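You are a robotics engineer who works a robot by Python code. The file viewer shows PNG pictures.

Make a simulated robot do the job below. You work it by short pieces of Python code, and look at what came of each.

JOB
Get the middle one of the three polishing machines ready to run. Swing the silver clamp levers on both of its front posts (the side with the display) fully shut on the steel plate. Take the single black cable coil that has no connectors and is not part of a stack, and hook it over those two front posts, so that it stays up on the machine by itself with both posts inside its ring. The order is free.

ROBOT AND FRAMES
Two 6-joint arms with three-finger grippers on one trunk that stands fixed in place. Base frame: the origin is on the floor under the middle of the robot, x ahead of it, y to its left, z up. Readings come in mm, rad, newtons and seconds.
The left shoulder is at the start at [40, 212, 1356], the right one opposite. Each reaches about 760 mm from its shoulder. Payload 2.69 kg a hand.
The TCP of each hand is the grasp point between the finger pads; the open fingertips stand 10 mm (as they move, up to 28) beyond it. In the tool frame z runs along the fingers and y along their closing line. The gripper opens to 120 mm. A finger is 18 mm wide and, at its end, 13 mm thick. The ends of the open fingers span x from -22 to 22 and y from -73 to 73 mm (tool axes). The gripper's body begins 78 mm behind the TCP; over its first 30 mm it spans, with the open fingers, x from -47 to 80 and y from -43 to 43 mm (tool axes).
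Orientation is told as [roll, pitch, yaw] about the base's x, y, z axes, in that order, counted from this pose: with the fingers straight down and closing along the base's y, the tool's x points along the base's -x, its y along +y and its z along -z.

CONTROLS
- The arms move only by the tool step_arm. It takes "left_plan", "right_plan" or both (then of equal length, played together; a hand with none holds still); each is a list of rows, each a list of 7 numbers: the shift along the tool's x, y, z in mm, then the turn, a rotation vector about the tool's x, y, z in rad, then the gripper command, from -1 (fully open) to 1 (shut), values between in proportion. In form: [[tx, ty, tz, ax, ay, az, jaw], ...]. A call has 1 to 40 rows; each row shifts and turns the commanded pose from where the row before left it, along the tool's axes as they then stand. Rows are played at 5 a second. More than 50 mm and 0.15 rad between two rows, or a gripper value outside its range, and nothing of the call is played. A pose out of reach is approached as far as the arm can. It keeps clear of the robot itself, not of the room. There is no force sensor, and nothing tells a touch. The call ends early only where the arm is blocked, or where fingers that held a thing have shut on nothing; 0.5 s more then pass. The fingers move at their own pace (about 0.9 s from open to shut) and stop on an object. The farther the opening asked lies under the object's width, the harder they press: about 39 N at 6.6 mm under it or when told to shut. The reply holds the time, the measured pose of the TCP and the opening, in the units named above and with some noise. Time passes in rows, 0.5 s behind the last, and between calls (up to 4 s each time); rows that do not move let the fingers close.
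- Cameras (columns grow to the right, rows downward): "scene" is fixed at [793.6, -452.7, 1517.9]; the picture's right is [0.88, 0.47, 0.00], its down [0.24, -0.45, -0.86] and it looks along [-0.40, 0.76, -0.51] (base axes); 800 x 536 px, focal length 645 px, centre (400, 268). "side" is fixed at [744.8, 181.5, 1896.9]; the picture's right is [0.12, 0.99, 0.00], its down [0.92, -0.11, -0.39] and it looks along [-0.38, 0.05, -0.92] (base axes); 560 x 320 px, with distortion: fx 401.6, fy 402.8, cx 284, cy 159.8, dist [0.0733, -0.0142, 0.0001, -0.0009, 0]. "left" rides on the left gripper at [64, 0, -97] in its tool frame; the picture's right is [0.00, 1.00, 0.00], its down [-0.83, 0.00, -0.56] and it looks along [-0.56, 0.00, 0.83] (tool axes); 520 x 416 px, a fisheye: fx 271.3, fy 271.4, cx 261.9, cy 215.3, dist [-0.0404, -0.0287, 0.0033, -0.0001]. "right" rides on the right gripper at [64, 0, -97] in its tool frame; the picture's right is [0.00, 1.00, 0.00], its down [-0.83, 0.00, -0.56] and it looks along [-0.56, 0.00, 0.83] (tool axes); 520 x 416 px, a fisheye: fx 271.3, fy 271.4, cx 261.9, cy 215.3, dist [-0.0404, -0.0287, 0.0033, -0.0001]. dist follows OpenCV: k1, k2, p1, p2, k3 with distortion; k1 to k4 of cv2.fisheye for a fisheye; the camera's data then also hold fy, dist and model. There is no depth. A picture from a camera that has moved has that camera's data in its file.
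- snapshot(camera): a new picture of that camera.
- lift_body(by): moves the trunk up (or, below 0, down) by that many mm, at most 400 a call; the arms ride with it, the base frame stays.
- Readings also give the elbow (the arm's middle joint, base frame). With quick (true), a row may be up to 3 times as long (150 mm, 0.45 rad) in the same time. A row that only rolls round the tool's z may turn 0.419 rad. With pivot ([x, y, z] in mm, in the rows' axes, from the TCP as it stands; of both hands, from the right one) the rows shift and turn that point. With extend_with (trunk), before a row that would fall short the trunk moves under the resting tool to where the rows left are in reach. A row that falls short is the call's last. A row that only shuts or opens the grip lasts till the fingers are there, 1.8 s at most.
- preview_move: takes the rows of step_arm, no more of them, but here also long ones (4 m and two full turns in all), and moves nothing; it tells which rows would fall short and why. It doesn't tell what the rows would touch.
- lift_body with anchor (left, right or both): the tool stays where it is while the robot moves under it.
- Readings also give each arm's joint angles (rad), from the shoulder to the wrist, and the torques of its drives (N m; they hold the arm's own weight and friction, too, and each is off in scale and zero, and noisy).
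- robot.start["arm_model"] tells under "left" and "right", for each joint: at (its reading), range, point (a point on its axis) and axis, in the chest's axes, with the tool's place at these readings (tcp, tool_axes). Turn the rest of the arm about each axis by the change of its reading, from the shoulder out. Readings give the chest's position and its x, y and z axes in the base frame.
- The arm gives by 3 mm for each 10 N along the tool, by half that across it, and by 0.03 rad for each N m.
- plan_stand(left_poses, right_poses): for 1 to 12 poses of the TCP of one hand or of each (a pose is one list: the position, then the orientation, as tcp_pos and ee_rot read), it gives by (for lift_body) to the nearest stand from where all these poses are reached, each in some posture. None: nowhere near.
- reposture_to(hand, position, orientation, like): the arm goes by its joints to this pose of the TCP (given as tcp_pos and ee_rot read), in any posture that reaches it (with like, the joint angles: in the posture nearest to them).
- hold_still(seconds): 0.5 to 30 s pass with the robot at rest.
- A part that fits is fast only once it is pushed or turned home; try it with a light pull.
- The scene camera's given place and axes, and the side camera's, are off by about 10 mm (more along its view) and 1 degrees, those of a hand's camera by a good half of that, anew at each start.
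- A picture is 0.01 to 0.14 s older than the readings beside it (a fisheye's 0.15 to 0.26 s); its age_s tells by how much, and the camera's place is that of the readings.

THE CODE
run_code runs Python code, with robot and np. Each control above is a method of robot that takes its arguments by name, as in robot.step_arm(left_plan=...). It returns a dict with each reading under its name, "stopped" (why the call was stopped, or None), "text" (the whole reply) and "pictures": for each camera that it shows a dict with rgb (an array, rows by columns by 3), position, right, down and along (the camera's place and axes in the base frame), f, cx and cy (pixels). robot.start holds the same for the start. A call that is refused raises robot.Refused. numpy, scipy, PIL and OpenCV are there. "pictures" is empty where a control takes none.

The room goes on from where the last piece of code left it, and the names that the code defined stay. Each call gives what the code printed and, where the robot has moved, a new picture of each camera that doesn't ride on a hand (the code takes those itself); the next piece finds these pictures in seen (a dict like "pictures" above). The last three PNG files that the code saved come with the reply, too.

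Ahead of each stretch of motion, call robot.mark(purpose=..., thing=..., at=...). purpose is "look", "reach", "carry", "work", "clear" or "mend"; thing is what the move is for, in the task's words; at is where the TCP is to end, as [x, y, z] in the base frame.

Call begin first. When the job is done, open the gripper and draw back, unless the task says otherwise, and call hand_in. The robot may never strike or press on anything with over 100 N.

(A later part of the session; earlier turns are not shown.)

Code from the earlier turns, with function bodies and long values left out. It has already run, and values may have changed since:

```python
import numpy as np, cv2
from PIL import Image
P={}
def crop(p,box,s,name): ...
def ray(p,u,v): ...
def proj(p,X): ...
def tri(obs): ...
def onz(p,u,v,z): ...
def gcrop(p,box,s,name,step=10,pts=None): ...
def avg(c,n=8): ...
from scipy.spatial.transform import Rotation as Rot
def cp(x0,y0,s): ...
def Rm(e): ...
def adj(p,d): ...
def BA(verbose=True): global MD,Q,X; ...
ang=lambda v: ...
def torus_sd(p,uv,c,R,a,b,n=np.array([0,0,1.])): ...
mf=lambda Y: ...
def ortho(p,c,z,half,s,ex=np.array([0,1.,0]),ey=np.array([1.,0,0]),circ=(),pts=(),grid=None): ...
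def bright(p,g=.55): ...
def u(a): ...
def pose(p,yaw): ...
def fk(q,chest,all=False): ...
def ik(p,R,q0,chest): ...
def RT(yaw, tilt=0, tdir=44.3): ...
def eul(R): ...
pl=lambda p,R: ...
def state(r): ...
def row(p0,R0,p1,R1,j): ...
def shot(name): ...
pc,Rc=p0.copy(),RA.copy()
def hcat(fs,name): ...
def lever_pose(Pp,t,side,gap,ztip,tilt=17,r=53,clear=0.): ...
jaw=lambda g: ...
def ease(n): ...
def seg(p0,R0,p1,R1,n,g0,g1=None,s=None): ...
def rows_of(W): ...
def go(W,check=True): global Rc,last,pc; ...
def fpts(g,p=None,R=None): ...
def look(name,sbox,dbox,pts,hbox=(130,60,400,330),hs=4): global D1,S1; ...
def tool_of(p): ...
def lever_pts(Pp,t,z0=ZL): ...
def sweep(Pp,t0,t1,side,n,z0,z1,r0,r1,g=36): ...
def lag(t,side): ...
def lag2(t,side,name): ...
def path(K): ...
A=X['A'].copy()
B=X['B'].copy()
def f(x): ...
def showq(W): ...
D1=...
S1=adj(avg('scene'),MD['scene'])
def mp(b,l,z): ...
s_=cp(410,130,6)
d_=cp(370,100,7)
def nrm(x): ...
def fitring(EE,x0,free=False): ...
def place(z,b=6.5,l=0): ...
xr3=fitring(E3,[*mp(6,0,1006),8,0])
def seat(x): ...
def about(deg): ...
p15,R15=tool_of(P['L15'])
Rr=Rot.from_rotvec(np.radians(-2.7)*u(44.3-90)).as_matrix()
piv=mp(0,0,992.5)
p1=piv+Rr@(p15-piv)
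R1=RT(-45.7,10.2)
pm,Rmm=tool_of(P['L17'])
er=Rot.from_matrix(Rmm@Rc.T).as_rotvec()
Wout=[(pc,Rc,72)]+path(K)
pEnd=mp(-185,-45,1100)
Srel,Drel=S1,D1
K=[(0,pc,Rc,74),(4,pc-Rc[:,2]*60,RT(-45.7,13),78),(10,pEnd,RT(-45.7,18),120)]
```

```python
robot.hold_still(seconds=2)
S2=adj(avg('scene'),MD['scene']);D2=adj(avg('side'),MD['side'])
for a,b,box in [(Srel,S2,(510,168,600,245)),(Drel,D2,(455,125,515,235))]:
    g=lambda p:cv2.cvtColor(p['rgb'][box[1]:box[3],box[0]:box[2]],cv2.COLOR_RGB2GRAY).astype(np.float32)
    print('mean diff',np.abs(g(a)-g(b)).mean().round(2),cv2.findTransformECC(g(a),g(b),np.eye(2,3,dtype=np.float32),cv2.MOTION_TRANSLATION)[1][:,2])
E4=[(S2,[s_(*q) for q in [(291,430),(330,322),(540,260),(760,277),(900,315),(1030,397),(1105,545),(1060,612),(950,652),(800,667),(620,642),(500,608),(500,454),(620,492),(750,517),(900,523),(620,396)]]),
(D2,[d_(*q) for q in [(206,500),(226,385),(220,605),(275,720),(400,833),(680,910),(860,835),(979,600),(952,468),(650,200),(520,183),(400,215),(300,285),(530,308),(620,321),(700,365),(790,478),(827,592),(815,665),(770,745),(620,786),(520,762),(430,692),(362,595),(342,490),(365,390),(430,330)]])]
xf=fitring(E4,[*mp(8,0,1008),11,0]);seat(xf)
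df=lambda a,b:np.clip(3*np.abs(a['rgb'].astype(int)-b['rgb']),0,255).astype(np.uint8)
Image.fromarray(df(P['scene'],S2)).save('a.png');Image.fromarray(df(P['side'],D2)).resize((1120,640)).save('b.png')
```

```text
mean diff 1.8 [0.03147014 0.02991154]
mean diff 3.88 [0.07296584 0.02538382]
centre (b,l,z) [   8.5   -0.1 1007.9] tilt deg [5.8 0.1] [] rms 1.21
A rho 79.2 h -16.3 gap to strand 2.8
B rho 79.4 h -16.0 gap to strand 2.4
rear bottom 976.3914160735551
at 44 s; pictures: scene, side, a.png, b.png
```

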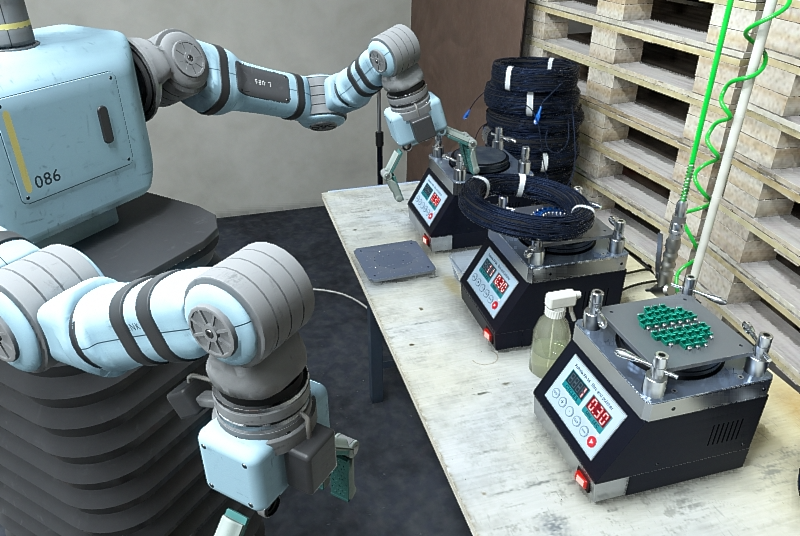

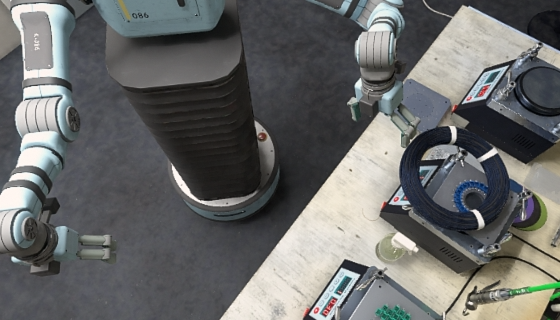

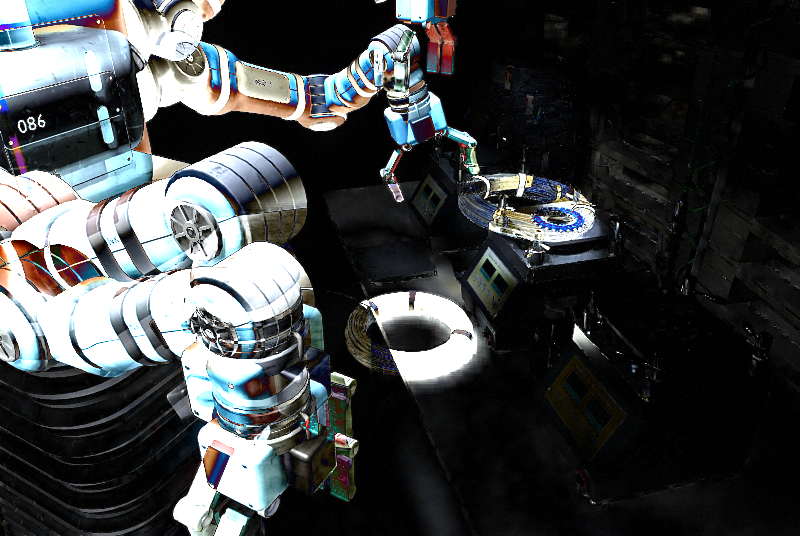

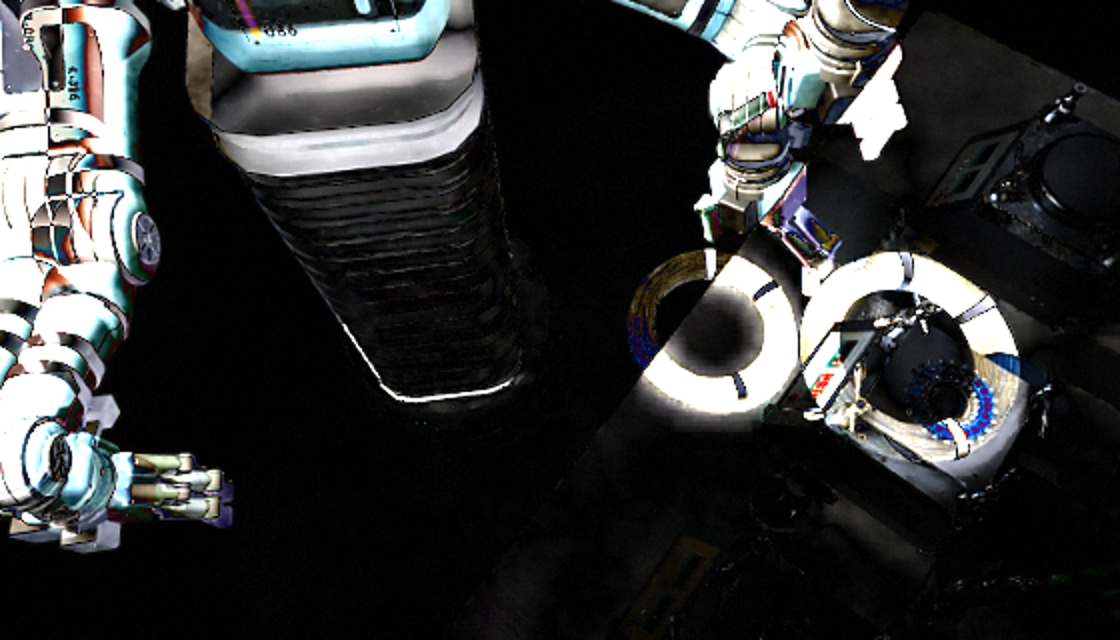

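Request:
hand_in()

```text
Handed in.
```

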